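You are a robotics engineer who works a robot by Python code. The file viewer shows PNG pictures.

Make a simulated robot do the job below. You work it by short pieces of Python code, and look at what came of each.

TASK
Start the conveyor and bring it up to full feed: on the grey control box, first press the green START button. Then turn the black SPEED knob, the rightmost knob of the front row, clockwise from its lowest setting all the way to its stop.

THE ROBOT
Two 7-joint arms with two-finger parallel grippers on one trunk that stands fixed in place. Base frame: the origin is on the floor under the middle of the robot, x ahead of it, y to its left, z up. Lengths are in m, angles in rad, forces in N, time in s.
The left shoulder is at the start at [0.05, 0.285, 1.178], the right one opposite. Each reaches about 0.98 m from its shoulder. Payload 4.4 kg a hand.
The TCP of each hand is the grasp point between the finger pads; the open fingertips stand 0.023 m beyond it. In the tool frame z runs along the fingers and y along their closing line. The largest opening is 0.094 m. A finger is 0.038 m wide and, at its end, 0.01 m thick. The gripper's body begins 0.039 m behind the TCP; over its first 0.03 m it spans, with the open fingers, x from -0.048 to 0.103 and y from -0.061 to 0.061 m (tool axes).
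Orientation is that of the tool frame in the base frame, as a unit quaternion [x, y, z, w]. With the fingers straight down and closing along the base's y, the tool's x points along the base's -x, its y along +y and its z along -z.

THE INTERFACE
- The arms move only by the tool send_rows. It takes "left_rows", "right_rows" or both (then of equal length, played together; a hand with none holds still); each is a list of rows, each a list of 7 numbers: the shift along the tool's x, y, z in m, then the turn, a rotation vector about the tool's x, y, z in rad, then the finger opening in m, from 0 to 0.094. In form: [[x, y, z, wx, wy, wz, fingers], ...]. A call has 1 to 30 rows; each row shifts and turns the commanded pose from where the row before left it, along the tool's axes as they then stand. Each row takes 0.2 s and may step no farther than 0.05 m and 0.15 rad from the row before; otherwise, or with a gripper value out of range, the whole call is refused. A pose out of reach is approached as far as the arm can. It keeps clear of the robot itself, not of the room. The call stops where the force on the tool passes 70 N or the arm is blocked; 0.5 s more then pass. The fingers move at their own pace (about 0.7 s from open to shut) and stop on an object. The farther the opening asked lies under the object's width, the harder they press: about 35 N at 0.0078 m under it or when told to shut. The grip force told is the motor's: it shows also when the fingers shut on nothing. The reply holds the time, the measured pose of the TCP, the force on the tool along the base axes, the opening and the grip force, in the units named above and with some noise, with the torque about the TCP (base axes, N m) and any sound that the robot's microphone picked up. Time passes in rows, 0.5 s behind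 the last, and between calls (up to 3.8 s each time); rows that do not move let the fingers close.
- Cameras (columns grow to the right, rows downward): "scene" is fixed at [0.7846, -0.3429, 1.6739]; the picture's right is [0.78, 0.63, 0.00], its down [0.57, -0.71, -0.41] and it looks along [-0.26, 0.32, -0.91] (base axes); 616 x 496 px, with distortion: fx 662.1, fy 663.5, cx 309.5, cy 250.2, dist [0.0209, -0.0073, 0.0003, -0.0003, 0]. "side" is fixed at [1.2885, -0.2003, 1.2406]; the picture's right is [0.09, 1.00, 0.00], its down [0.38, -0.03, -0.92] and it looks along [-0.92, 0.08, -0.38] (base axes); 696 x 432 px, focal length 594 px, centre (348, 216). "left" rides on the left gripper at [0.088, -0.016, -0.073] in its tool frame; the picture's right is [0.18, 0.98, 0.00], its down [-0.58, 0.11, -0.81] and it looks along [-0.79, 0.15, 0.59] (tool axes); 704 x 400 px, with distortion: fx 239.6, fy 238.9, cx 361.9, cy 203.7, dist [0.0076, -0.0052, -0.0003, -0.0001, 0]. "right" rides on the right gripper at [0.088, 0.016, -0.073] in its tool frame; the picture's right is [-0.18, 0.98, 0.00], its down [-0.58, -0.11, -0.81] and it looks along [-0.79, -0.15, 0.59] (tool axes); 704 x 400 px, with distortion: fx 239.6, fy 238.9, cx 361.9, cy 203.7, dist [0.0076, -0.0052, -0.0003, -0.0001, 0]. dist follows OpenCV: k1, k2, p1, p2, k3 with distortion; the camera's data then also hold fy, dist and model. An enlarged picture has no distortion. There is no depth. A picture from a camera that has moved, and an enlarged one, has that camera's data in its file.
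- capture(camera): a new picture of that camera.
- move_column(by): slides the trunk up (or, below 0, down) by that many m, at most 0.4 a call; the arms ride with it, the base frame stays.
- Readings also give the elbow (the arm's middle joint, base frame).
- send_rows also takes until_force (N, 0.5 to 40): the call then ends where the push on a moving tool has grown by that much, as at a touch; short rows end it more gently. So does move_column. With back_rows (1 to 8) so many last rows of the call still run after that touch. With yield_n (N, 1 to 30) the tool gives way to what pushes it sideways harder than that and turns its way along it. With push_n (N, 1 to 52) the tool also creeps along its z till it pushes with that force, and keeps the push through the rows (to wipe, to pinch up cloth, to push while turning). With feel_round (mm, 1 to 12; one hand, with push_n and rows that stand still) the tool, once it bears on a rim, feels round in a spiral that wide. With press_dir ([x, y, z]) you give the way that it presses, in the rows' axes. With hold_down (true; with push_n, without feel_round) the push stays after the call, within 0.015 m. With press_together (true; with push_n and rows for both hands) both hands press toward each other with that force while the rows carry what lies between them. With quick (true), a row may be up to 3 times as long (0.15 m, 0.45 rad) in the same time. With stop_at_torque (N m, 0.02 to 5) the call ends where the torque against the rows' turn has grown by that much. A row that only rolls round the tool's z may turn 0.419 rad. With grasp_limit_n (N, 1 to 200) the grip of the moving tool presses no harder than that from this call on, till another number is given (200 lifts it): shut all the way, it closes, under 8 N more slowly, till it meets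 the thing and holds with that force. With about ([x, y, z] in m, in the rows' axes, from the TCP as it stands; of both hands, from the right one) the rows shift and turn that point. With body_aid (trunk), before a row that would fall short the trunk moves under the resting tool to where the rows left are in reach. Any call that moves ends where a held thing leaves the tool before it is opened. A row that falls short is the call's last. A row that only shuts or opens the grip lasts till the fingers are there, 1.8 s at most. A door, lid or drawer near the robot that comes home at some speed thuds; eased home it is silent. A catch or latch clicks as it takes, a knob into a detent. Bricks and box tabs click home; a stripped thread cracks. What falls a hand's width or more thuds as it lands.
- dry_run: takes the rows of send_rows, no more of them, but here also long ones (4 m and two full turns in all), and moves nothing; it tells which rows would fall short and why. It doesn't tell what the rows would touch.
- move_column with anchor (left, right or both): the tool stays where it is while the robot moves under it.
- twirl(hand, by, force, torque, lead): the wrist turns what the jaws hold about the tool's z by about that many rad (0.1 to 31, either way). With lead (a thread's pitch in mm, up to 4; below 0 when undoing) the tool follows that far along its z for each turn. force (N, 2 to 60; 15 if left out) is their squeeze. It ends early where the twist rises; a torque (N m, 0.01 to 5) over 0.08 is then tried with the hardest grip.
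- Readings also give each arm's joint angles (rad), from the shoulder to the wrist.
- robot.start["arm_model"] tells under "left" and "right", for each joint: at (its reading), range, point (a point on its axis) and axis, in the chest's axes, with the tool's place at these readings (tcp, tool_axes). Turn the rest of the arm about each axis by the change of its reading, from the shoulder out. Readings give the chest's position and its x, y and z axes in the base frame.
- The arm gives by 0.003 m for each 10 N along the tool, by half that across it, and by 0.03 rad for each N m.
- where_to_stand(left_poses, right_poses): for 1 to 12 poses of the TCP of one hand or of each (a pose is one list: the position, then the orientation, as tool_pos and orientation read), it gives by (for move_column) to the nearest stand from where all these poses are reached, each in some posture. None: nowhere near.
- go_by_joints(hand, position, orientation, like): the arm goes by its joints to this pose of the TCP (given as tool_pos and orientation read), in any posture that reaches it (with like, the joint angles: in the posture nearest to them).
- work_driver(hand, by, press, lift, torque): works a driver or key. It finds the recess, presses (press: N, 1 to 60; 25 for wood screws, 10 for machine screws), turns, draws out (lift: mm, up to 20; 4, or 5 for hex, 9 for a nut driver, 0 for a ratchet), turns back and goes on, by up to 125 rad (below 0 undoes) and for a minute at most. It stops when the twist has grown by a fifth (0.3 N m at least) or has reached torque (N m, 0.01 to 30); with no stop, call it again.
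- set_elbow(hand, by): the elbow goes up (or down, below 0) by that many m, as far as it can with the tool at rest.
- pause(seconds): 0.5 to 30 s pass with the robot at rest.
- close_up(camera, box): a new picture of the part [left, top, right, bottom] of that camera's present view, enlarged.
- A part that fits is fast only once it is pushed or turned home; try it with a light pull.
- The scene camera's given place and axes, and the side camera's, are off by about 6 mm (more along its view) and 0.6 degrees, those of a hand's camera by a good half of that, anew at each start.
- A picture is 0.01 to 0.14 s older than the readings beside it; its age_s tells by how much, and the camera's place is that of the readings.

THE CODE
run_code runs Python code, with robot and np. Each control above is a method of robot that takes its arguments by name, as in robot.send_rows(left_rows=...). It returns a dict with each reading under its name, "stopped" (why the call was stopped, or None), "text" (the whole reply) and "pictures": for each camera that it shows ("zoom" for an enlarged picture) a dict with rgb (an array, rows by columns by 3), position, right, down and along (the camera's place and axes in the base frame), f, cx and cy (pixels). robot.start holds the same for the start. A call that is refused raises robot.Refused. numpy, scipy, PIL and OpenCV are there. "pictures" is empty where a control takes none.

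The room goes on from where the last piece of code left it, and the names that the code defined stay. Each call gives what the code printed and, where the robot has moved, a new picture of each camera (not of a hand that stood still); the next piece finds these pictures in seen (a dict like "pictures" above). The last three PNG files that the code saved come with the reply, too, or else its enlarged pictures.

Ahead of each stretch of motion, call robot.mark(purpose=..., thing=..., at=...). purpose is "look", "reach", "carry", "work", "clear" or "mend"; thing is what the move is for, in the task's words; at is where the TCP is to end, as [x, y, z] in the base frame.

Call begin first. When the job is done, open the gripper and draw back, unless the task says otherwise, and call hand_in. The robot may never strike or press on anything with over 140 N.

Request:
begin()

```text
The code runs in /workdir/runs/start0.
t: 0.0
left_tool_pos: [0.5822, 0.1514, 1.1096]
left_orientation: [0.0, 1.0, 0.001, 0.0]
left_force: [1.5, 0.5, 0.2]
left_wrist_torque: [-0.01, 0.02, 0.01]
left_width: 0.0941
left_grip_force: 0.1
left_joint angles: [1.506, 0.574, -1.257, 1.751, -1.576, 1.854, -1.976]
left_elbow: [0.4142, 0.498, 1.1591]
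right_tool_pos: [0.5734, -0.4149, 1.0672]
right_orientation: [0.0, 1.0, 0.0, 0.0]
right_force: [0.5, -0.7, -0.7]
right_wrist_torque: [-0.03, 0.0, 0.03]
right_width: 0.0938
right_grip_force: 0.1
right_joint angles: [1.162, 1.026, -0.908, 1.798, -1.712, 1.915, -2.464]
right_elbow: [0.2674, -0.6377, 1.0981]
trunk travel left (down, up): [-0.257, 0.306]
chest position: [0.0009, 0.0013, 1.1779]
chest axes: [[1.0, -0.0002, 0.0], [0.0002, 1.0, 0.0], [0.0, 0.0, 1.0]]
at 0 s; pictures: scene, right, left, side
```

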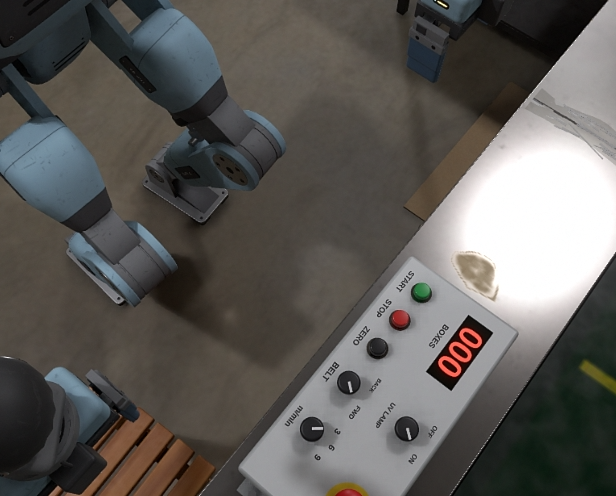

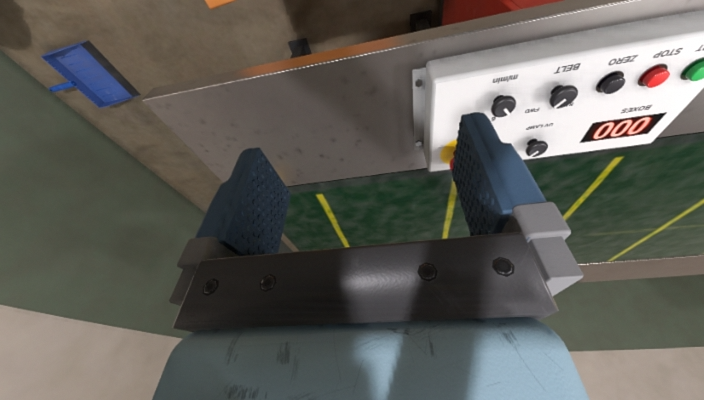

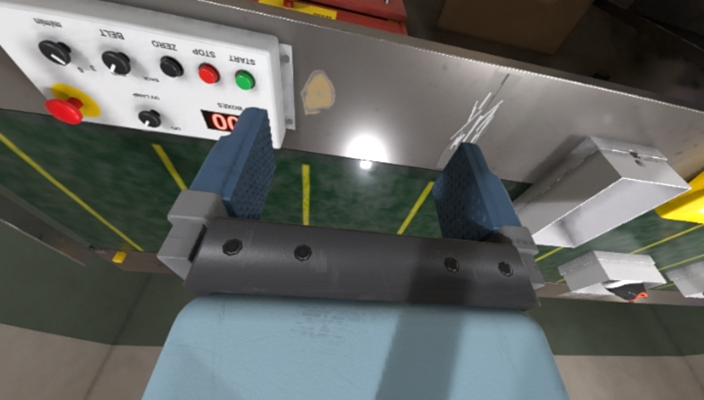

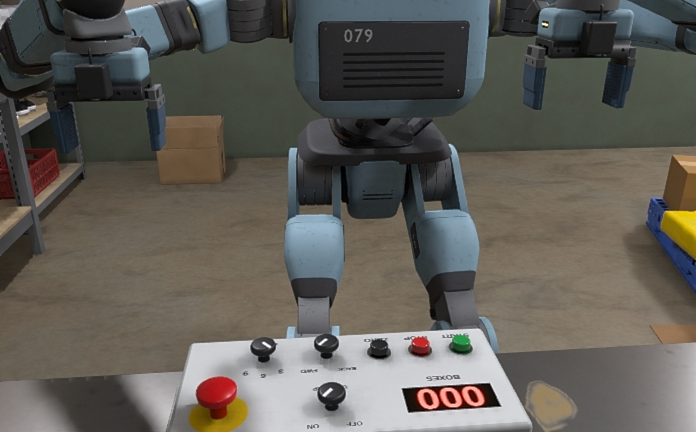

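```python
from PIL import Image
print(robot.start.keys())
for k,p in robot.start['pictures'].items():
    print(k,{a:b for a,b in p.items() if a!='rgb'})
print(robot.start['arm_model'])
z1=robot.close_up(camera='scene',box=[270,380,370,480])
z2=robot.close_up(camera='side',box=[220,310,360,410])
z3=robot.close_up(camera='scene',box=[360,250,460,350])
for i,z in enumerate([z1,z2,z3]):
    p=z['pictures']['zoom']; print({a:b for a,b in p.items() if a!='rgb'},p['rgb'].shape)
```

```text
dict_keys(['stopped', 'text', 't', 'left_tool_pos', 'left_orientation', 'left_force', 'left_wrist_torque', 'left_width', 'left_grip_force', 'left_joint angles', 'left_elbow', 'right_tool_pos', 'right_orientation', 'right_force', 'right_wrist_torque', 'right_width', 'right_grip_force', 'right_joint angles', 'right_elbow', 'trunk travel left (down, up)', 'chest position', 'chest axes', 'pictures', 'arm_model'])
scene {'position': array([ 0.7846, -0.3429,  1.6739]), 'right': array([0.777 , 0.6294, 0.    ]), 'down': array([ 0.5742, -0.7088, -0.4098]), 'along': array([-0.258 ,  0.3184, -0.9122]), 'f': 662.1, 'cx': 309.5, 'cy': 250.2, 'fy': 663.5, 'dist': array([ 0.0209, -0.0073,  0.0003, -0.0003,  0.    ]), 'model': 'radial', 'age_s': 0.1}
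right {'position': array([ 0.4848, -0.3982,  1.1394]), 'right': array([ 0.1854,  0.9827, -0.    ]), 'down': array([ 0.5797, -0.1094,  0.8074]), 'along': array([ 0.7934, -0.1497, -0.59  ]), 'f': 239.6, 'cx': 361.9, 'cy': 203.7, 'fy': 238.9, 'dist': array([ 0.0076, -0.0052, -0.0003, -0.0001,  0.    ]), 'model': 'radial', 'age_s': 0.084}
left {'position': array([0.4946, 0.1338, 1.1824]), 'right': array([-0.1852,  0.9827, -0.    ]), 'down': array([0.5815, 0.1096, 0.8061]), 'along': array([ 0.7922,  0.1493, -0.5918]), 'f': 239.6, 'cx': 361.9, 'cy': 203.7, 'fy': 238.9, 'dist': array([ 0.0076, -0.0052, -0.0003, -0.0001,  0.    ]), 'model': 'radial', 'age_s': 0.099}
side {'position': array([ 1.2885, -0.2003,  1.2406]), 'right': array([0.0899, 0.9959, 0.    ]), 'down': array([ 0.3822, -0.0345, -0.9234]), 'along': array([-0.9197,  0.083 , -0.3838]), 'f': 593.5, 'cx': 348.0, 'cy': 216.0, 'age_s': 0.108}
{'left': {'at': [1.5057, 0.57421, -1.25734, 1.75004, -1.57586, 1.85371, -1.97536], 'range': [[-1.15192, 2.96706], [-0.40143, 2.56563], [-2.56563, 2.56563], [0.03491, 2.51327], [-2.86234, 2.86234], [-2.00713, 2.00713], [-3.00197, 3.00197]], 'point': [[0.05, 0.2094, 0.0], [0.05, 0.285, 0.0], [0.1556, 0.3534, -0.0069], [0.4126, 0.4972, -0.0175], [0.4793, 0.392, 0.0182], [0.5821, 0.152, 0.0942], [0.5821, 0.1519, 0.0392]], 'axis': [[0.0, -1.0, 0.0], [0.0651, 0.0, 0.9979], [-0.8378, -0.5432, 0.0547], [0.1052, -0.2589, -0.9602], [-0.3778, 0.8827, -0.2794], [0.9193, 0.3935, -0.0001], [0.0, 0.0002, 1.0]], 'slides': [False, False, False, False, False, False, False], 'tcp': [0.5821, 0.1519, -0.0678], 'tool_axes': [[-1.0, 0.0001, 0.0], [0.0001, 1.0, -0.0002], [0.0, -0.0002, -1.0]]}, 'right': {'at': [1.16239, 1.02608, -0.9067, 1.79821, -1.71269, 1.91428, -2.46371], 'range': [[-1.15192, 2.96706],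 [-0.40143, 2.56563], [-2.56563, 2.56563], [0.03491, 2.51327], [-2.86234, 2.86234], [-2.00713, 2.00713], [-3.00197, 3.00197]], 'point': [[0.05, -0.2094, 0.0], [0.05, -0.285, 0.0], [0.1099, -0.3928, -0.0259], [0.267, -0.6361, -0.0805], [0.374, -0.5753, -0.04], [0.5735, -0.4147, 0.0516], [0.5735, -0.4147, -0.0034]], 'axis': [[0.0, -1.0, 0.0], [-0.3972, 0.0, -0.9177], [0.4755, -0.8553, -0.2058], [-0.171, -0.3194, 0.9321], [0.7334, 0.5904, 0.3369], [-0.6271, 0.779, 0.0001], [0.0, 0.0001, -1.0]], 'slides': [False, False, False, False, False, False, False], 'tcp': [0.5735, -0.4147, -0.1104], 'tool_axes': [[-1.0, 0.0001, 0.0], [0.0001, 1.0, 0.0001], [0.0, 0.0001, -1.0]]}}
{'position': array([ 0.7846, -0.3429,  1.6739]), 'right': array([0.777 , 0.6294, 0.    ]), 'down': array([ 0.5742, -0.7088, -0.4098]), 'along': array([-0.258 ,  0.3184, -0.9122]), 'f': 3337.6, 'cx': 255.0, 'cy': -652.4, 'age_s': 0.1} (500, 616, 3)
{'position': array([ 1.2885, -0.2003,  1.2406]), 'right': array([0.0899, 0.9959, 0.    ]), 'down': array([ 0.3822, -0.0345, -0.9234]), 'along': array([-0.9197,  0.083 , -0.3838]), 'f': 2563.7, 'cx': 598.6, 'cy': -406.1, 'age_s': 0.108} (432, 696, 3)
{'position': array([ 0.7846, -0.3429,  1.6739]), 'right': array([0.777 , 0.6294, 0.    ]), 'down': array([ 0.5742, -0.7088, -0.4098]), 'along': array([-0.258 ,  0.3184, -0.9122]), 'f': 3321.5, 'cx': -195.8, 'cy': 1.1, 'age_s': 0.1} (500, 616, 3)
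at 0 s; pictures: 002_zoom.png, 003_zoom.png, 004_zoom.png
```

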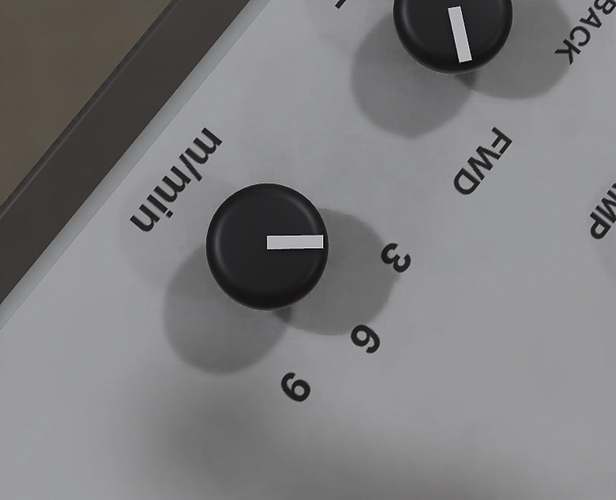

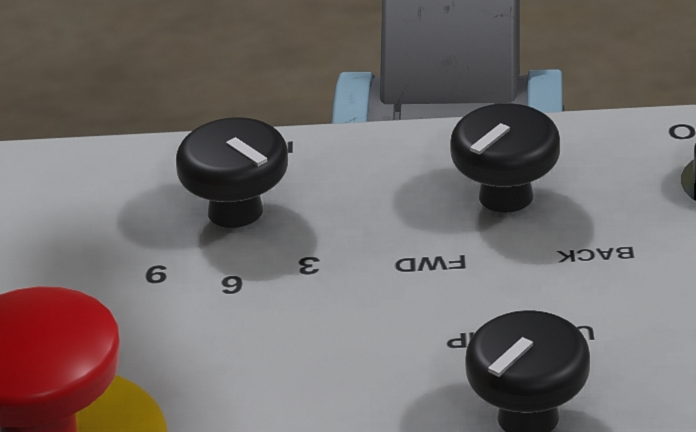

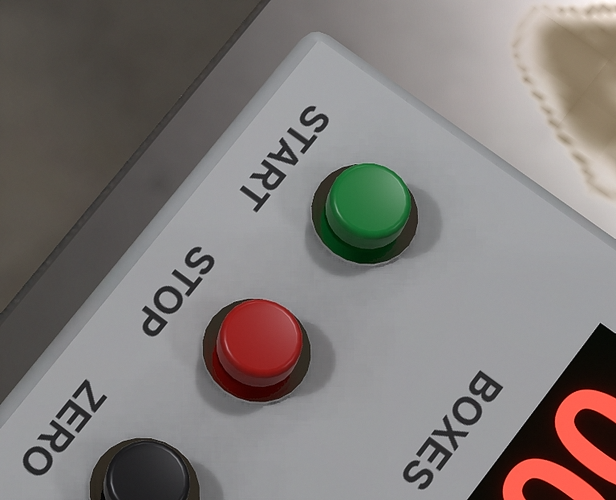

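```python
z4=robot.close_up(camera='side',box=[360,300,500,390])
z5=robot.close_up(camera='left',box=[150,35,290,115])
z6=robot.close_up(camera='right',box=[465,70,605,150])
for i,z in enumerate([z4,z5,z6]):
    p=z['pictures']['zoom']; print({a:b for a,b in p.items() if a!='rgb'},p['rgb'].shape)
```

```text
{'position': array([ 1.2885, -0.2003,  1.2406]), 'right': array([0.0899, 0.9959, 0.    ]), 'down': array([ 0.3822, -0.0345, -0.9234]), 'along': array([-0.9197,  0.083 , -0.3838]), 'f': 2848.6, 'cx': -45.6, 'cy': -403.2, 'age_s': 0.108} (432, 696, 3)
{'position': array([0.4946, 0.1338, 1.1824]), 'right': array([-0.1852,  0.9827, -0.    ]), 'down': array([0.5815, 0.1096, 0.8061]), 'along': array([ 0.7922,  0.1493, -0.5918]), 'f': 1185.2, 'cx': 1052.3, 'cy': 835.2, 'age_s': 0.099} (397, 704, 3)
{'position': array([ 0.4848, -0.3982,  1.1394]), 'right': array([ 0.1854,  0.9827, -0.    ]), 'down': array([ 0.5797, -0.1094,  0.8074]), 'along': array([ 0.7934, -0.1497, -0.59  ]), 'f': 1185.2, 'cx': -503.4, 'cy': 662.2, 'age_s': 0.084} (397, 704, 3)
at 0 s; pictures: 005_zoom.png, 006_zoom.png, 007_zoom.png
```

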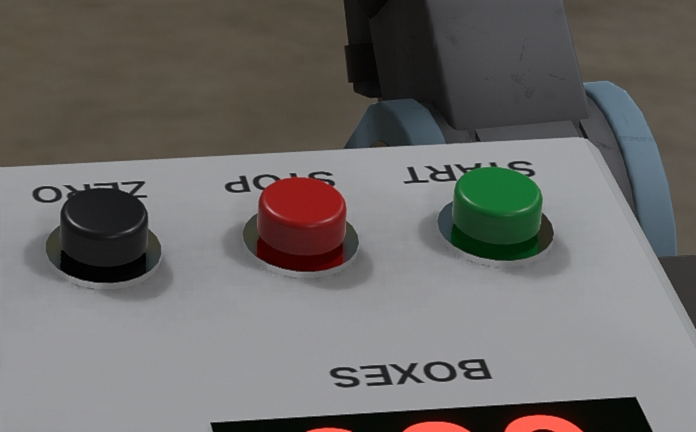

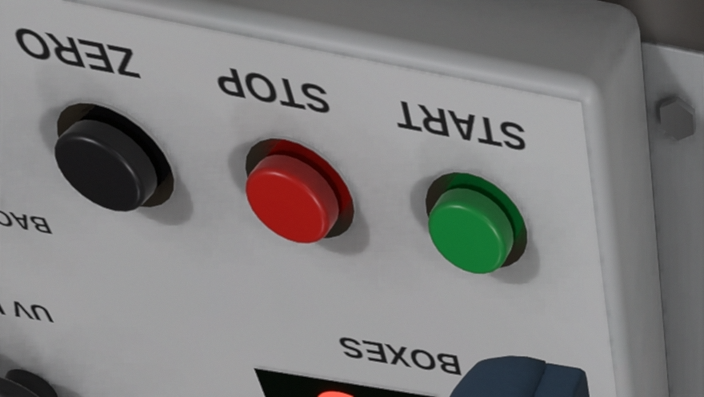

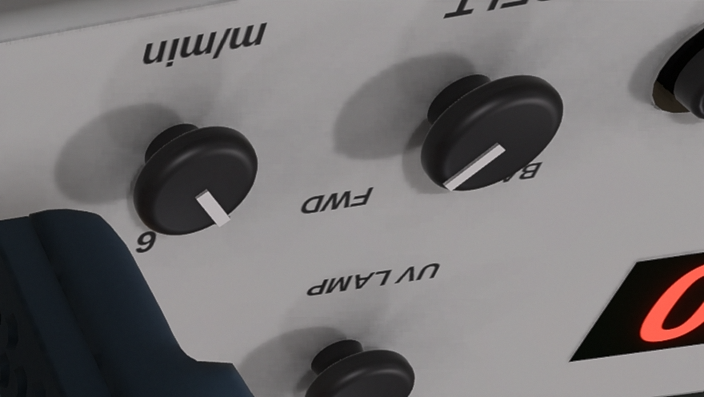

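```python
import cv2
from scipy.spatial.transform import Rotation as Rot
def ray(p,u,v):
    fy=p.get('fy',p['f'])
    if 'dist' in p and p['dist'] is not None:
        K=np.array([[p['f'],0,p['cx']],[0,fy,p['cy']],[0,0,1.]])
        x,y=cv2.undistortPoints(np.array([[[u,v]]],float),K,np.array(p['dist']))[0,0]
    else:
        x=(u-p['cx'])/p['f'];y=(v-p['cy'])/fy
    d=np.array(p['along'])+x*np.array(p['right'])+y*np.array(p['down'])
    return np.array(p['position']),d/np.linalg.norm(d)
def tri(rays):
    A=np.zeros((3,3));b=np.zeros(3)
    for o,d in rays:
        M=np.eye(3)-np.outer(d,d);A+=M;b+=M@o
    x=np.linalg.solve(A,b)
    return x,[round(float(np.linalg.norm(np.cross(x-o,d))),4) for o,d in rays]
def proj(p,X):
    d=np.array(X)-p['position'];z=d@p['along']
    return p['cx']+p['f']*(d@p['right'])/z,p['cy']+p.get('fy',p['f'])*(d@p['down'])/z
def onz(p,u,v,z):
    o,d=ray(p,u,v);return o+d*(z-o[2])/d[2]
Z=[None]+[z['pictures']['zoom'] for z in (z1,z2,z3,z4,z5,z6)]
S=robot.start['pictures']
np.set_printoptions(precision=4,suppress=True)
g=[ray(Z[3],370,200),ray(Z[4],498,191),ray(Z[5],469,237),ray(S['right'],699,70)]
r=[ray(Z[3],260,337),ray(Z[4],302,202),ray(Z[5],289,205),ray(S['right'],658,76)]
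k=[ray(Z[1],267,243),ray(Z[2],232,141),ray(Z[6],202,194),ray(S['left'],52,53)]
b=[ray(Z[1],455,7),ray(Z[2],505,127),ray(Z[6],501,147),ray(S['left'],114,63)]
for n,q in dict(g=g,r=r,k=k,b=b).items():
    print(n,tri(q),tri(q[:2]),tri(q[2:]))
z7=robot.close_up(camera='left',box=[10,15,150,95])
z8=robot.close_up(camera='right',box=[590,45,704,110])
z9=robot.close_up(camera='scene',box=[230,230,560,496])
Z+= [z['pictures']['zoom'] for z in (z7,z8,z9)]
```

```text
g (array([ 0.7023, -0.005 ,  0.8293]), [0.007, 0.0057, 0.0013, 0.0031]) (array([ 0.7026, -0.0053,  0.8323]), [0.0061, 0.0061]) (array([ 0.7044, -0.0051,  0.8258]), [0.0007, 0.0007])
r (array([ 0.7019, -0.0545,  0.8297]), [0.0061, 0.006, 0.0013, 0.0015]) (array([ 0.7024, -0.0551,  0.8318]), [0.0059, 0.0059]) (array([ 0.7029, -0.0542,  0.8278]), [0.0008, 0.0008])
k (array([ 0.7032, -0.2411,  0.8409]), [0.0046, 0.0051, 0.0027, 0.003]) (array([ 0.7032, -0.2415,  0.8423]), [0.0048, 0.0048]) (array([ 0.7043, -0.2409,  0.8394]), [0.0026, 0.0026])
b (array([ 0.703 , -0.1671,  0.8412]), [0.0053, 0.0058, 0.0026, 0.0029]) (array([ 0.7033, -0.1676,  0.8427]), [0.0055, 0.0055]) (array([ 0.7038, -0.1667,  0.84  ]), [0.0026, 0.0026])
at 0 s; pictures: 008_zoom.png, 009_zoom.png, 010_zoom.png
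```

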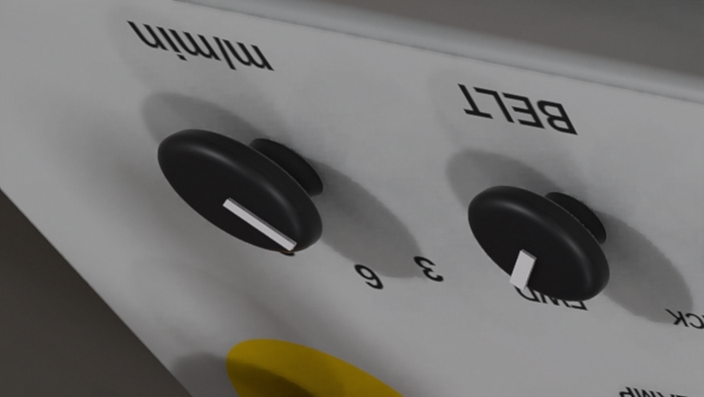

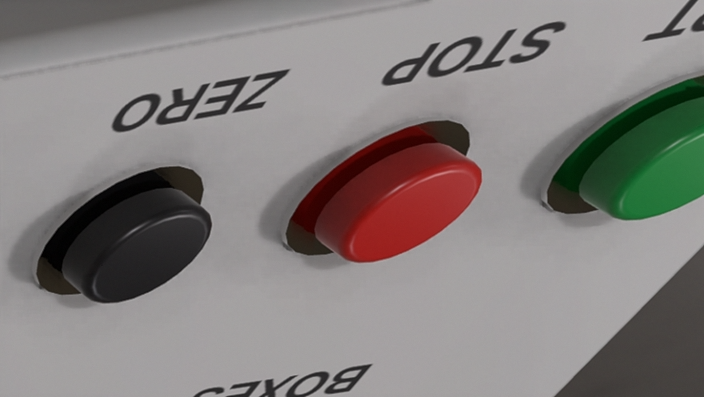

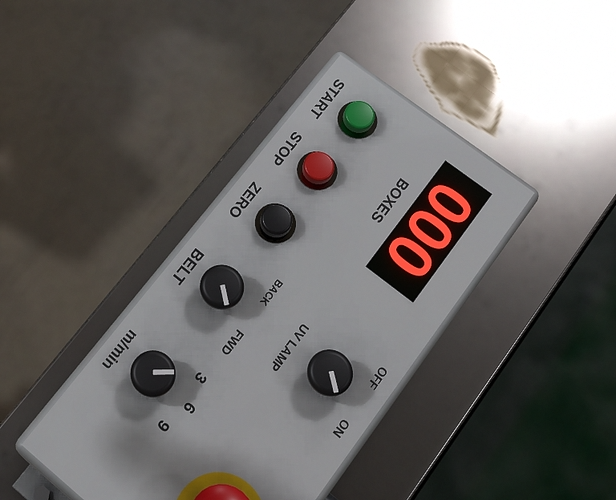

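```python
k=[ray(Z[1],267,243),ray(Z[2],232,141),ray(Z[6],202,194),ray(Z[7],226,203)]
print('k',tri(k),tri(k[2:]))
kp=[ray(Z[1],323,241),ray(Z[2],263,162),ray(Z[6],225,223),ray(Z[7],293,249)]
print('kp',tri(kp),tri(kp[2:]))
print('uv',tri([ray(S['scene'],407,427),ray(S['side'],331,390),ray(S['left'],149,120),ray(S['right'],538,149)]))
print('estop',tri([ray(S['side'],216,386),ray(S['left'],62,113)]))
print('lab6',tri([ray(Z[1],365,339),ray(Z[2],232,285),ray(Z[7],369,276)]))
print('lab3',tri([ray(Z[1],395,258),ray(Z[2],309,265),ray(Z[7],429,269)]))
print('lab9',tri([ray(Z[1],295,387),ray(Z[2],156,274),ray(Z[6],146,242)]))
print('diam',122/3337.6*(np.array([.703,-.241,.835])-Z[1]['position'])@Z[1]['along'], 84/3321*(np.array([.703,-.005,.83])-Z[1]['position'])@Z[1]['along'])
print(robot.where_to_stand(left_poses=[[0.704,-0.005,0.84,0,1,0,0]],right_poses=[[0.704,-0.241,0.845,0,1,0,0]])['text'])
def rel(p0,q0,p1,q1):
    R0=Rot.from_quat(q0);R1=Rot.from_quat(q1)
    return list(R0.inv().apply(np.array(p1)-np.array(p0)))+list((R0.inv()*R1).as_rotvec())
st=robot.start
print(robot.dry_run(left_rows=[rel(st['left_tool_pos'],st['left_orientation'],[.704,-.005,.845],[0,1,0,0])+[0]])['text'])
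def qyaw(a): return (Rot.from_euler('z',a)*Rot.from_quat([0,1,0,0])).as_quat()
for a in (0,0.7):
    print(robot.dry_run(right_rows=[rel(st['right_tool_pos'],st['right_orientation'],[.704,-.241,.845],qyaw(a))+[0.05],[0,0,0,0,0,.7,.03],[0,0,0,0,0,.7,.03],[0,0,0,0,0,.7,.03],[0,0,0,0,0,.7,.03]])['text'])
```

```text
k (array([ 0.7038, -0.2413,  0.8419]), [0.0048, 0.0049, 0.0017, 0.0017]) (array([ 0.705 , -0.2412,  0.8406]), [0.0013, 0.0013])
kp (array([ 0.7143, -0.2325,  0.8421]), [0.005, 0.0051, 0.0018, 0.0017]) (array([ 0.7156, -0.2324,  0.8408]), [0.0014, 0.0014])
uv (array([ 0.7921, -0.167 ,  0.8395]), [0.0057, 0.0061, 0.002, 0.0013])
estop (array([ 0.7924, -0.2868,  0.8504]), [0.0033, 0.0033])
lab6 (array([ 0.7339, -0.2409,  0.8177]), [0.0045, 0.0053, 0.0012])
lab3 (array([ 0.7277, -0.2209,  0.818 ]), [0.0046, 0.0055, 0.0013])
lab9 (array([ 0.73  , -0.2566,  0.826 ]), [0.0025, 0.0104, 0.0103])
diam 0.02992766223633749 0.022724914832881662
by: -0.1
every row is in reach
every row is in reach
right hand would fall short: row 1 (row 1: joint 7 at its end (1 is at the shoulder); short by 0.026 m and 0.052 rad; another posture of the arm reaches the last pose; with body_aid the robot looks for a place from which the rows are in reach)
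at 0 s; pictures: scene, side
```

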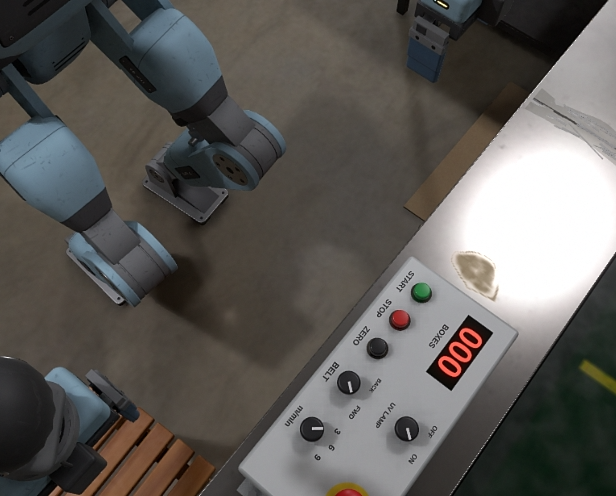

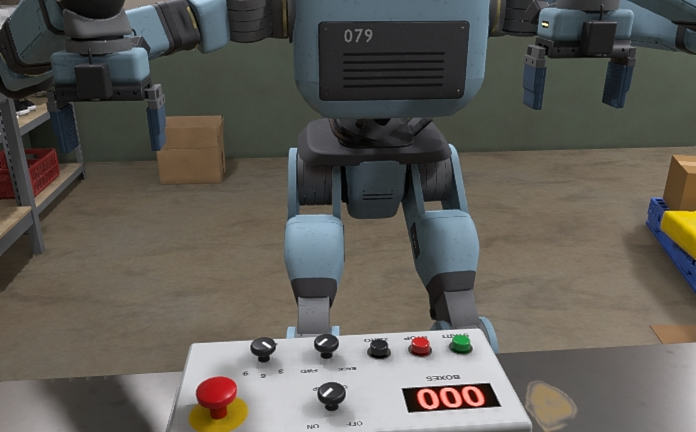

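```python
def path_rows(p0,q0,pts,qs,ws):
    rows=[];p=np.array(p0);q=np.array(q0)
    for P,Q,w in zip(pts,qs,ws):
        rows.append([float(x) for x in rel(p,q,P,Q)]+[float(w)]);p=np.array(P);q=Q
    return rows
def bez(p0,c,p1,n):
    s=np.linspace(0,1,n+1)[1:];s=0.5-0.5*np.cos(np.pi*s)
    p0,c,p1=map(np.array,(p0,c,p1))
    return [(1-t)**2*p0+2*t*(1-t)*c+t*t*p1 for t in s],s
D=[0,1,0,0]
tgt=[0.704,-0.005,0.885]
pts,s=bez(st['left_tool_pos'],[0.695,0.007,0.98],tgt,12)
rows=path_rows(st['left_tool_pos'],st['left_orientation'],pts,[D]*12,[max(0,0.094*(1-(i+1)/6)) for i in range(12)])
print(max(np.linalg.norm(r[:3]) for r in rows))
d=robot.dry_run(left_rows=rows+[[0,0,0.05,0,0,0,0]])['text'];print(d)
if 'every row' in d:
    robot.mark(purpose='reach',thing='green START button',at=tgt)
    o=robot.send_rows(left_rows=rows);print(o['text'])
```

```text
0.04266786911724587
every row is in reach
t: 2.9
left_tool_pos: [0.7036, -0.0035, 0.8859]
left_orientation: [0.001, 1.0, 0.0, -0.002]
left_force: [-0.2, 0.9, 0.2]
left_wrist_torque: [-0.02, 0.01, 0.0]
left_width: 0.0002
left_grip_force: 24.4
left_joint angles: [1.356, 0.108, -1.536, 1.063, -1.759, 1.478, -2.182]
left_elbow: [0.4593, 0.3093, 1.087]
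right_tool_pos: [0.5734, -0.4149, 1.0672]
right_orientation: [0.0, 1.0, 0.0, 0.0]
right_force: [-0.2, -0.2, 0.6]
right_wrist_torque: [-0.01, 0.01, 0.0]
right_width: 0.0938
right_grip_force: 0.0
right_joint angles: [1.164, 1.026, -0.909, 1.798, -1.712, 1.913, -2.463]
right_elbow: [0.2672, -0.6372, 1.0997]
left joints allow a turn about the tool's z of: [0.698, -5.236]
trunk travel left (down, up): [-0.257, 0.306]
chest position: [0.0009, 0.0013, 1.1779]
chest axes: [[1.0, 0.0, 0.0], [0.0, 1.0, -0.0001], [0.0, 0.0001, 1.0]]
at 3 s; pictures: scene, left, side
```

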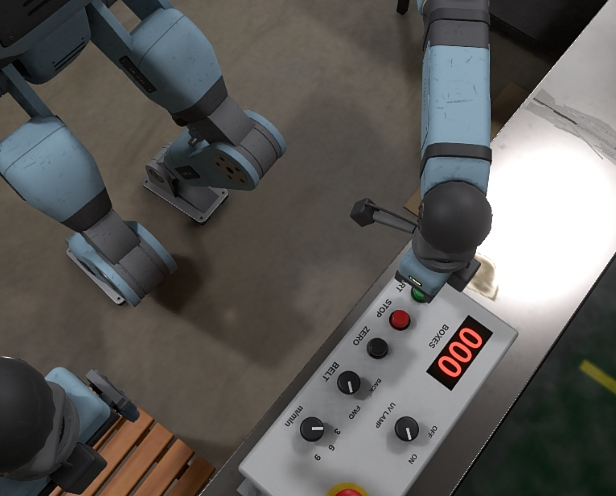

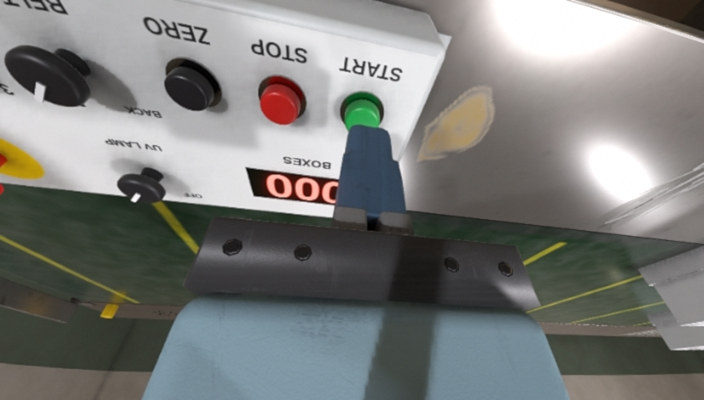

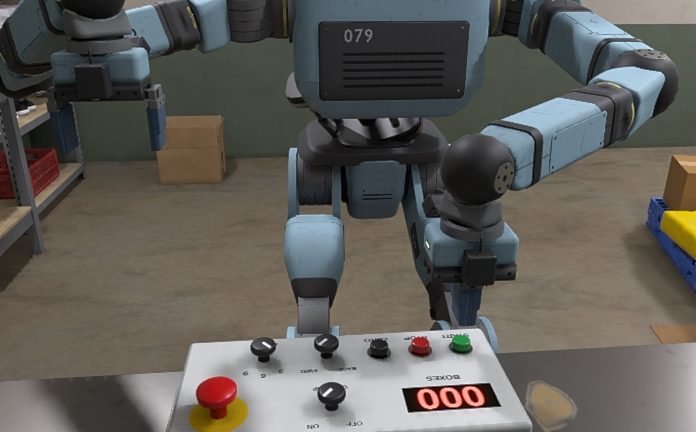

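```python
L1=seen['left']
za=robot.close_up(camera='left',box=[250,55,420,150])['pictures']['zoom']
zb=robot.close_up(camera='side',box=[400,275,530,365])['pictures']['zoom']
zc=robot.close_up(camera='left',box=[0,30,150,115])['pictures']['zoom']
for p in (za,zb):
    print(proj(p,[.704,-.005,.828]),proj(p,[.7036,-.0035,.8859-.023]))
print(proj(zc,[.705,-.2412,.8406]))
```

```text
(np.float64(464.61660764889876), np.float64(260.4196194778427)) (np.float64(477.09287121713953), np.float64(419.2638350307293))
(np.float64(354.22648396586567), np.float64(320.2609432067099)) (np.float64(370.6434122199795), np.float64(199.27358030573663))
(np.float64(-655.5489947929022), np.float64(112.64543505945937))
at 3 s; pictures: 019_zoom.png, 020_zoom.png, 021_zoom.png
```

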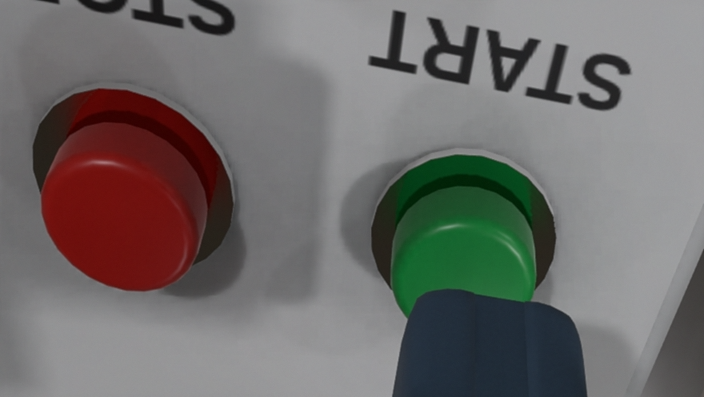

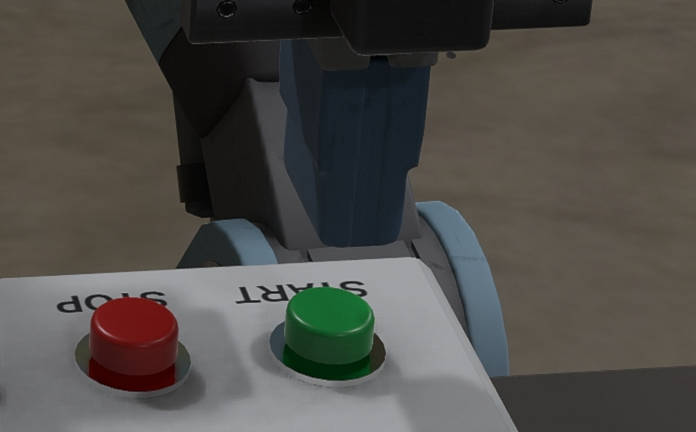

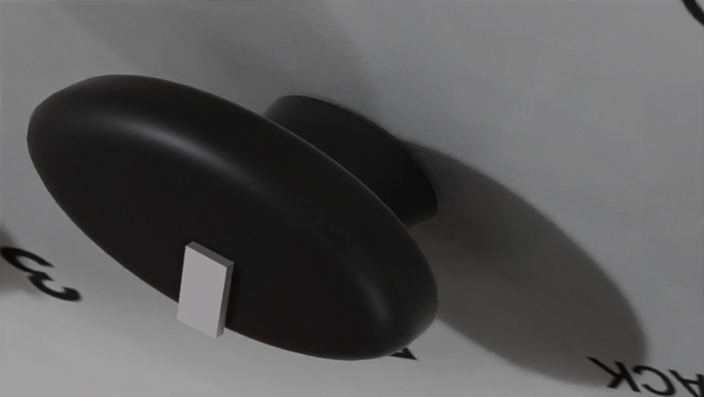

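```python
print(tri([ray(za,464,280),ray(Z[5],469,237),ray(Z[8],680,162)]))
print(tri([ray(za,119,222),ray(Z[5],289,205),ray(Z[8],415,210)]))
print(tri([ray(zc,207,255),ray(Z[7],528,254),ray(Z[6],501,147)]))
print(tri([ray(za,464,280),ray(Z[5],469,237),ray(Z[8],680,162),ray(Z[3],370,200),ray(zb,330,311)]))
# range from size
print(za['f']*0.023/144, (np.array([.704,-.005,.828])-za['position'])@za['along'])
```

```text
(array([ 0.7047, -0.0045,  0.8291]), [0.0016, 0.0012, 0.0004])
(array([ 0.7039, -0.054 ,  0.8307]), [0.0012, 0.0016, 0.0004])
(array([ 0.7048, -0.167 ,  0.8412]), [0.0007, 0.0018, 0.0011])
(array([ 0.7031, -0.0049,  0.8312]), [0.0017, 0.0017, 0.0016, 0.0062, 0.0062])
0.15866805555555555 0.14900314999999995
at 3 s; pictures: none, as the robot has not moved
```

```python
robot.mark(purpose='work',thing='green START button',at=[0.704,-0.005,0.847])
rows=[[0,0,0.009,0,0,0,0]]*3+[[0,0,0.002,0,0,0,0]]*9+[[0,0,-0.012,0,0,0,0],[0,0,-0.02,0,0,0,0]]
o=robot.send_rows(left_rows=rows,until_force=12,back_rows=2);print(o['text'])
```

```text
t: 7.0
left_tool_pos: [0.7045, -0.0044, 0.883]
left_orientation: [0.001, 1.0, -0.001, 0.0]
left_force: [-0.4, -0.4, 0.1]
left_wrist_torque: [-0.02, -0.01, 0.02]
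left_width: 0.0002
left_grip_force: 24.2
left_joint angles: [1.356, 0.108, -1.543, 1.065, -1.759, 1.47, -2.18]
left_elbow: [0.4593, 0.3093, 1.087]
right_tool_pos: [0.5734, -0.4149, 1.0673]
right_orientation: [0.0, 1.0, 0.0, 0.0]
right_force: [1.1, -1.0, 0.6]
right_wrist_torque: [-0.03, 0.02, 0.01]
right_width: 0.0938
right_grip_force: 0.1
right_joint angles: [1.164, 1.026, -0.908, 1.798, -1.712, 1.913, -2.463]
right_elbow: [0.2672, -0.6372, 1.0997]
left joints allow a turn about the tool's z of: [0.698, -5.236]
a touch in row 11; it went on from row 13
trunk travel left (down, up): [-0.257, 0.306]
chest position: [0.0009, 0.0013, 1.1779]
chest axes: [[1.0, 0.0, 0.0], [0.0, 1.0, 0.0], [0.0, 0.0, 1.0]]
heard: click
at 7 s; pictures: scene, side
```

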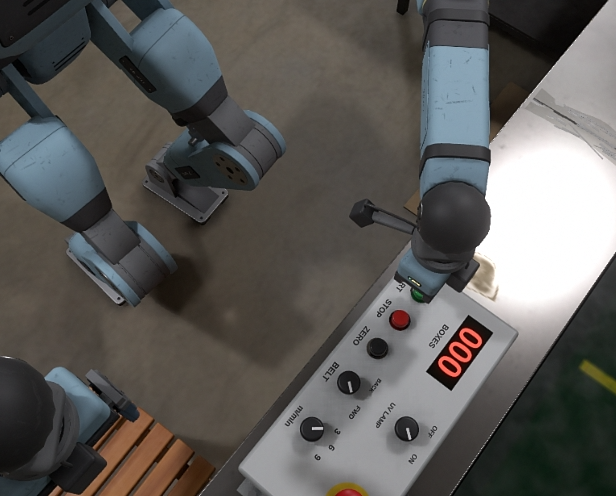

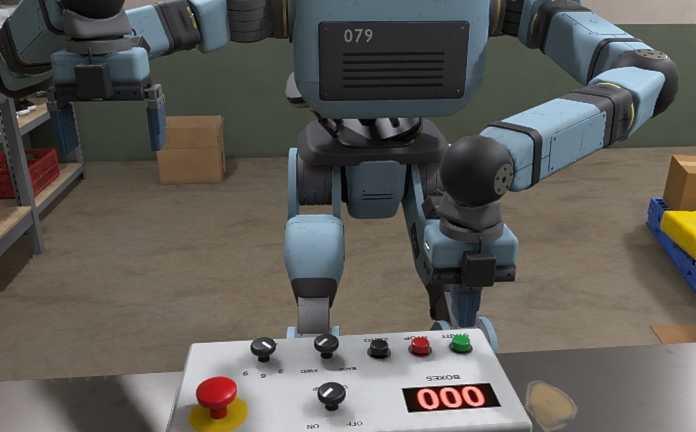

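```python
tl=[0.66,0.06,0.99]
pts,s=bez(o['left_tool_pos'],[0.70,0.0,0.95],tl,7)
rows=path_rows(o['left_tool_pos'],D,pts,[D]*7,[0,0,0.02,0.04,0.06,0.08,0.094])
robot.mark(purpose='clear',thing='green START button',at=tl)
o=robot.send_rows(left_rows=rows);print(o['stopped'],o['left_tool_pos'])
tr=[0.705,-0.2412,0.89]
pts,s=bez(o['right_tool_pos'],[0.695,-0.254,0.99],tr,12)
rows=path_rows(o['right_tool_pos'],D,pts,[D]*12,[max(0.054,0.094-0.008*(i+1)) for i in range(12)])
print(max(np.linalg.norm(r[:3]) for r in rows))
d=robot.dry_run(right_rows=rows+[[0,0,0.045,0,0,0,0.054]]+[[0,0,0,0,0,.8,.03]]*5)['text'];print(d)
if 'every row' in d:
    robot.mark(purpose='reach',thing='black SPEED knob',at=tr)
    o=robot.send_rows(right_rows=rows);print(o['text'])
```

```text
None [0.6588, 0.0608, 0.99]
0.04024120473733183
every row is in reach
t: 13.6
left_tool_pos: [0.6588, 0.0607, 0.99]
left_orientation: [0.0, 1.0, 0.001, -0.001]
left_force: [-0.2, -0.5, 0.6]
left_wrist_torque: [0.0, 0.01, -0.02]
left_width: 0.0936
left_grip_force: 0.0
left_joint angles: [1.468, 0.332, -1.482, 1.414, -1.674, 1.613, -2.065]
left_elbow: [0.4517, 0.4026, 1.1388]
right_tool_pos: [0.7041, -0.242, 0.8902]
right_orientation: [0.001, 1.0, 0.0, -0.001]
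right_force: [-0.3, -0.3, 0.2]
right_wrist_torque: [0.03, -0.01, 0.04]
right_width: 0.0539
right_grip_force: 0.0
right_joint angles: [1.201, 0.562, -1.269, 1.339, -1.895, 1.592, -2.416]
right_elbow: [0.3944, -0.4932, 1.048]
right joints allow a turn about the tool's z of: [5.76, -0.524]
trunk travel left (down, up): [-0.257, 0.306]
chest position: [0.001, 0.0013, 1.1778]
chest axes: [[1.0, 0.0, -0.0001], [0.0, 1.0, 0.0], [0.0001, 0.0, 1.0]]
at 14 s; pictures: scene, right, left, side
```

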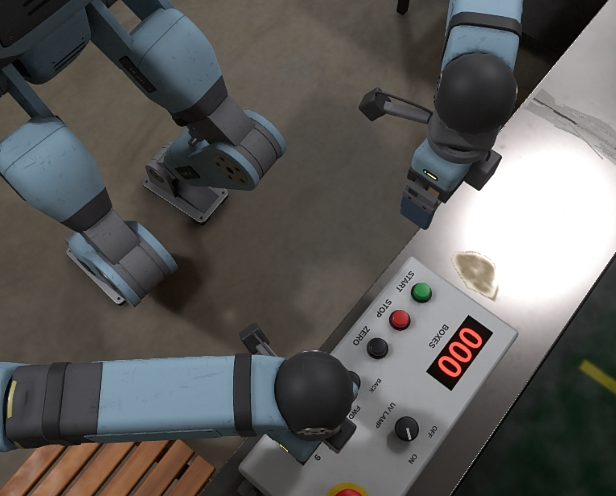

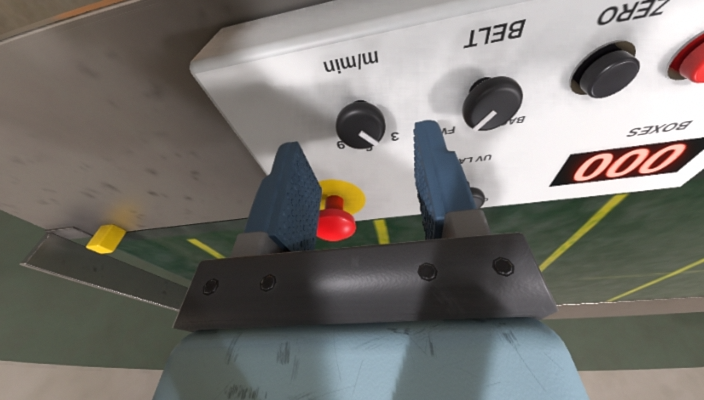

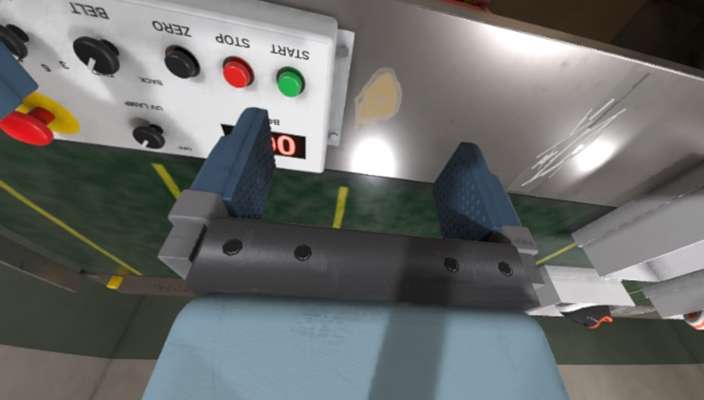

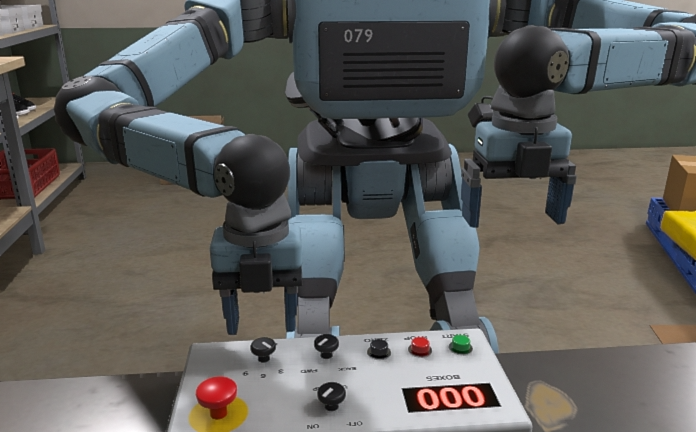

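```python
zd=robot.close_up(camera='right',box=[275,75,455,180])['pictures']['zoom']
ze=robot.close_up(camera='side',box=[190,285,340,385])['pictures']['zoom']
print(proj(zd,[.705,-.2412,.841]),proj(ze,[.705,-.2412,.841]),proj(ze,[.7041,-.242,.8902-.023]))
```

```text
(np.float64(348.6337222281522), np.float64(215.7146514881846)) (np.float64(358.6496423790898), np.float64(252.21952099827195)) (np.float64(350.5531880559115), np.float64(167.0014654924351))
at 19 s; pictures: 028_zoom.png, 029_zoom.png
```

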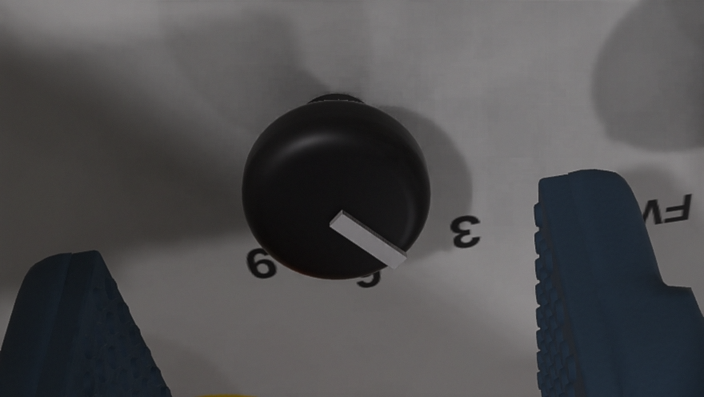

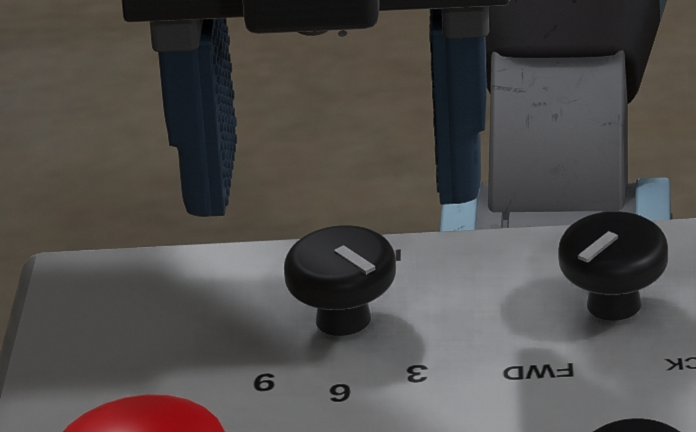

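```python
K,e=tri([ray(zd,336,219),ray(Z[6],202,194),ray(Z[7],226,203)]);print(K,e)
print('panel',tri([ray(zd,465,231),ray(Z[7],429,269)]),tri([ray(zd,262,263),ray(Z[1],295,387),ray(Z[2],156,274)]))
tg=[0.7045,-0.2417,0.8485]
pts,s=bez(tr,[0.7045,-0.2417,0.868],tg,5)
rows=path_rows(tr,D,pts,[D]*5,[0.054,0.054,0.05,0.046,0.046])
robot.mark(purpose='reach',thing='black SPEED knob',at=tg)
o=robot.send_rows(right_rows=rows+[[0,0,0,0,0,0,0.0]],grasp_limit_n=22);print(o['text'])
ze=robot.close_up(camera='side',box=[190,285,340,385])['pictures']['zoom']
zf=robot.close_up(camera='right',box=[275,105,455,230])['pictures']['zoom']
```

```text
[ 0.7051 -0.2421  0.8407] [0.0013, 0.0013, 0.0016]
panel (array([ 0.7305, -0.2225,  0.8153]), [0.0011, 0.0011]) (array([ 0.7284, -0.2618,  0.8199]), [0.001, 0.0054, 0.0045])
t: 22.2
left_tool_pos: [0.6587, 0.0608, 0.99]
left_orientation: [0.0, 1.0, 0.001, -0.001]
left_force: [-0.4, 0.3, 0.7]
left_wrist_torque: [0.01, 0.01, 0.0]
left_width: 0.0936
left_grip_force: 0.1
left_joint angles: [1.468, 0.332, -1.482, 1.414, -1.674, 1.613, -2.065]
left_elbow: [0.4517, 0.4026, 1.1388]
right_tool_pos: [0.7055, -0.2421, 0.8484]
right_orientation: [0.002, 1.0, 0.0, -0.003]
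right_force: [-0.4, -0.1, 0.3]
right_wrist_torque: [0.03, -0.01, -0.01]
right_width: 0.03
right_grip_force: 21.3
right_joint angles: [1.159, 0.546, -1.292, 1.293, -1.92, 1.529, -2.436]
right_elbow: [0.3919, -0.4869, 1.0342]
right joints allow a turn about the tool's z of: [5.76, -0.524]
trunk travel left (down, up): [-0.257, 0.306]
chest position: [0.0008, 0.0013, 1.1778]
chest axes: [[1.0, 0.0, 0.0001], [0.0, 1.0, 0.0], [-0.0001, 0.0, 1.0]]
at 24 s; pictures: scene, right, side, 031_zoom.png, 032_zoom.png
```

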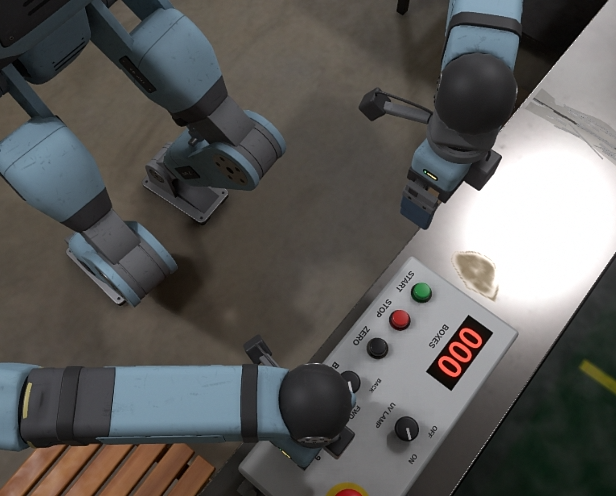

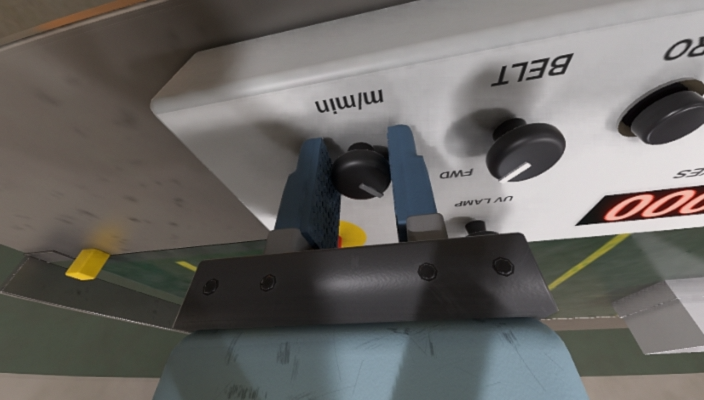

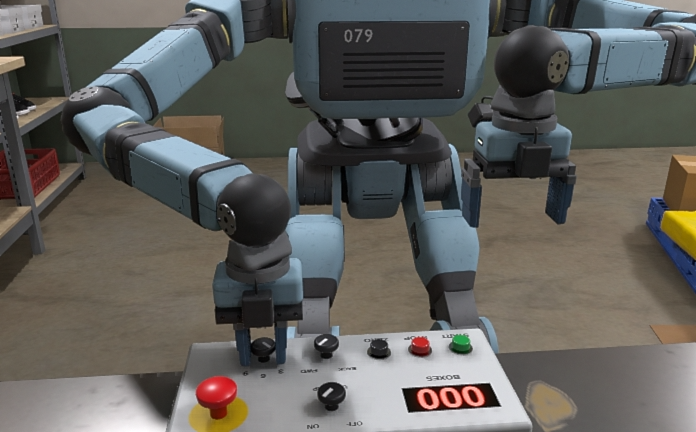

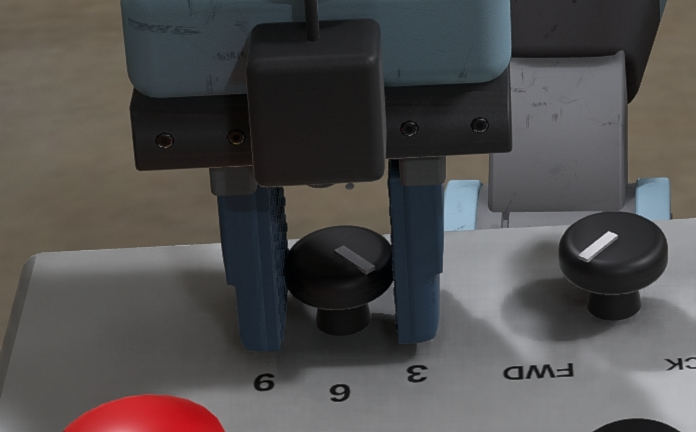

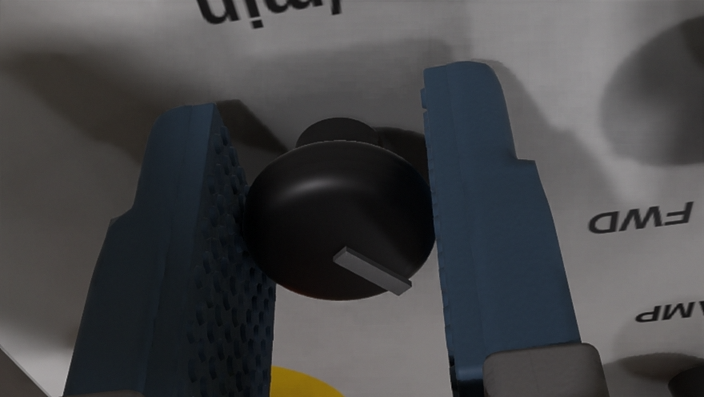

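```python
robot.mark(purpose='work',thing='black SPEED knob',at=tg)
o=robot.send_rows(right_rows=[[0,0,0,0,0,0.08,0.0]]*24,stop_at_torque=0.3);print(o['text'])
print('turned',(Rot.from_quat(D).inv()*Rot.from_quat(o['right_orientation'])).as_rotvec())
ze=robot.close_up(camera='side',box=[190,285,340,385])['pictures']['zoom']
zg=robot.close_up(camera='right',box=[275,105,455,230])['pictures']['zoom']
```

```text
t: 29.3
left_tool_pos: [0.6587, 0.0608, 0.9901]
left_orientation: [0.0, 1.0, 0.001, -0.001]
left_force: [0.1, -0.3, 0.0]
left_wrist_torque: [0.02, 0.01, 0.02]
left_width: 0.0936
left_grip_force: 0.0
left_joint angles: [1.47, 0.332, -1.482, 1.414, -1.674, 1.614, -2.065]
left_elbow: [0.4517, 0.4026, 1.1388]
right_tool_pos: [0.7054, -0.2408, 0.8488]
right_orientation: [0.681, 0.732, 0.002, 0.002]
right_force: [-0.7, -0.9, 0.1]
right_wrist_torque: [0.05, -0.14, -0.03]
right_width: 0.0299
right_grip_force: 20.2
right_joint angles: [1.066, 0.52, -1.131, 1.304, -2.037, 1.606, -0.965]
right_elbow: [0.3815, -0.4796, 1.0047]
right joints allow a turn about the tool's z of: [4.363, -2.094]
trunk travel left (down, up): [-0.257, 0.306]
chest position: [0.0009, 0.0013, 1.1774]
chest axes: [[1.0, 0.0, 0.0], [0.0, 1.0, 0.0], [0.0, 0.0, 1.0]]
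heard: click, click
stopped in row 20 (right hand): the torque grew by the amount asked; the commanded pose is now the measured one
turned [-0.0044 -0.0044  1.4986]
at 31 s; pictures: scene, right, side, 035_zoom.png, 036_zoom.png
```

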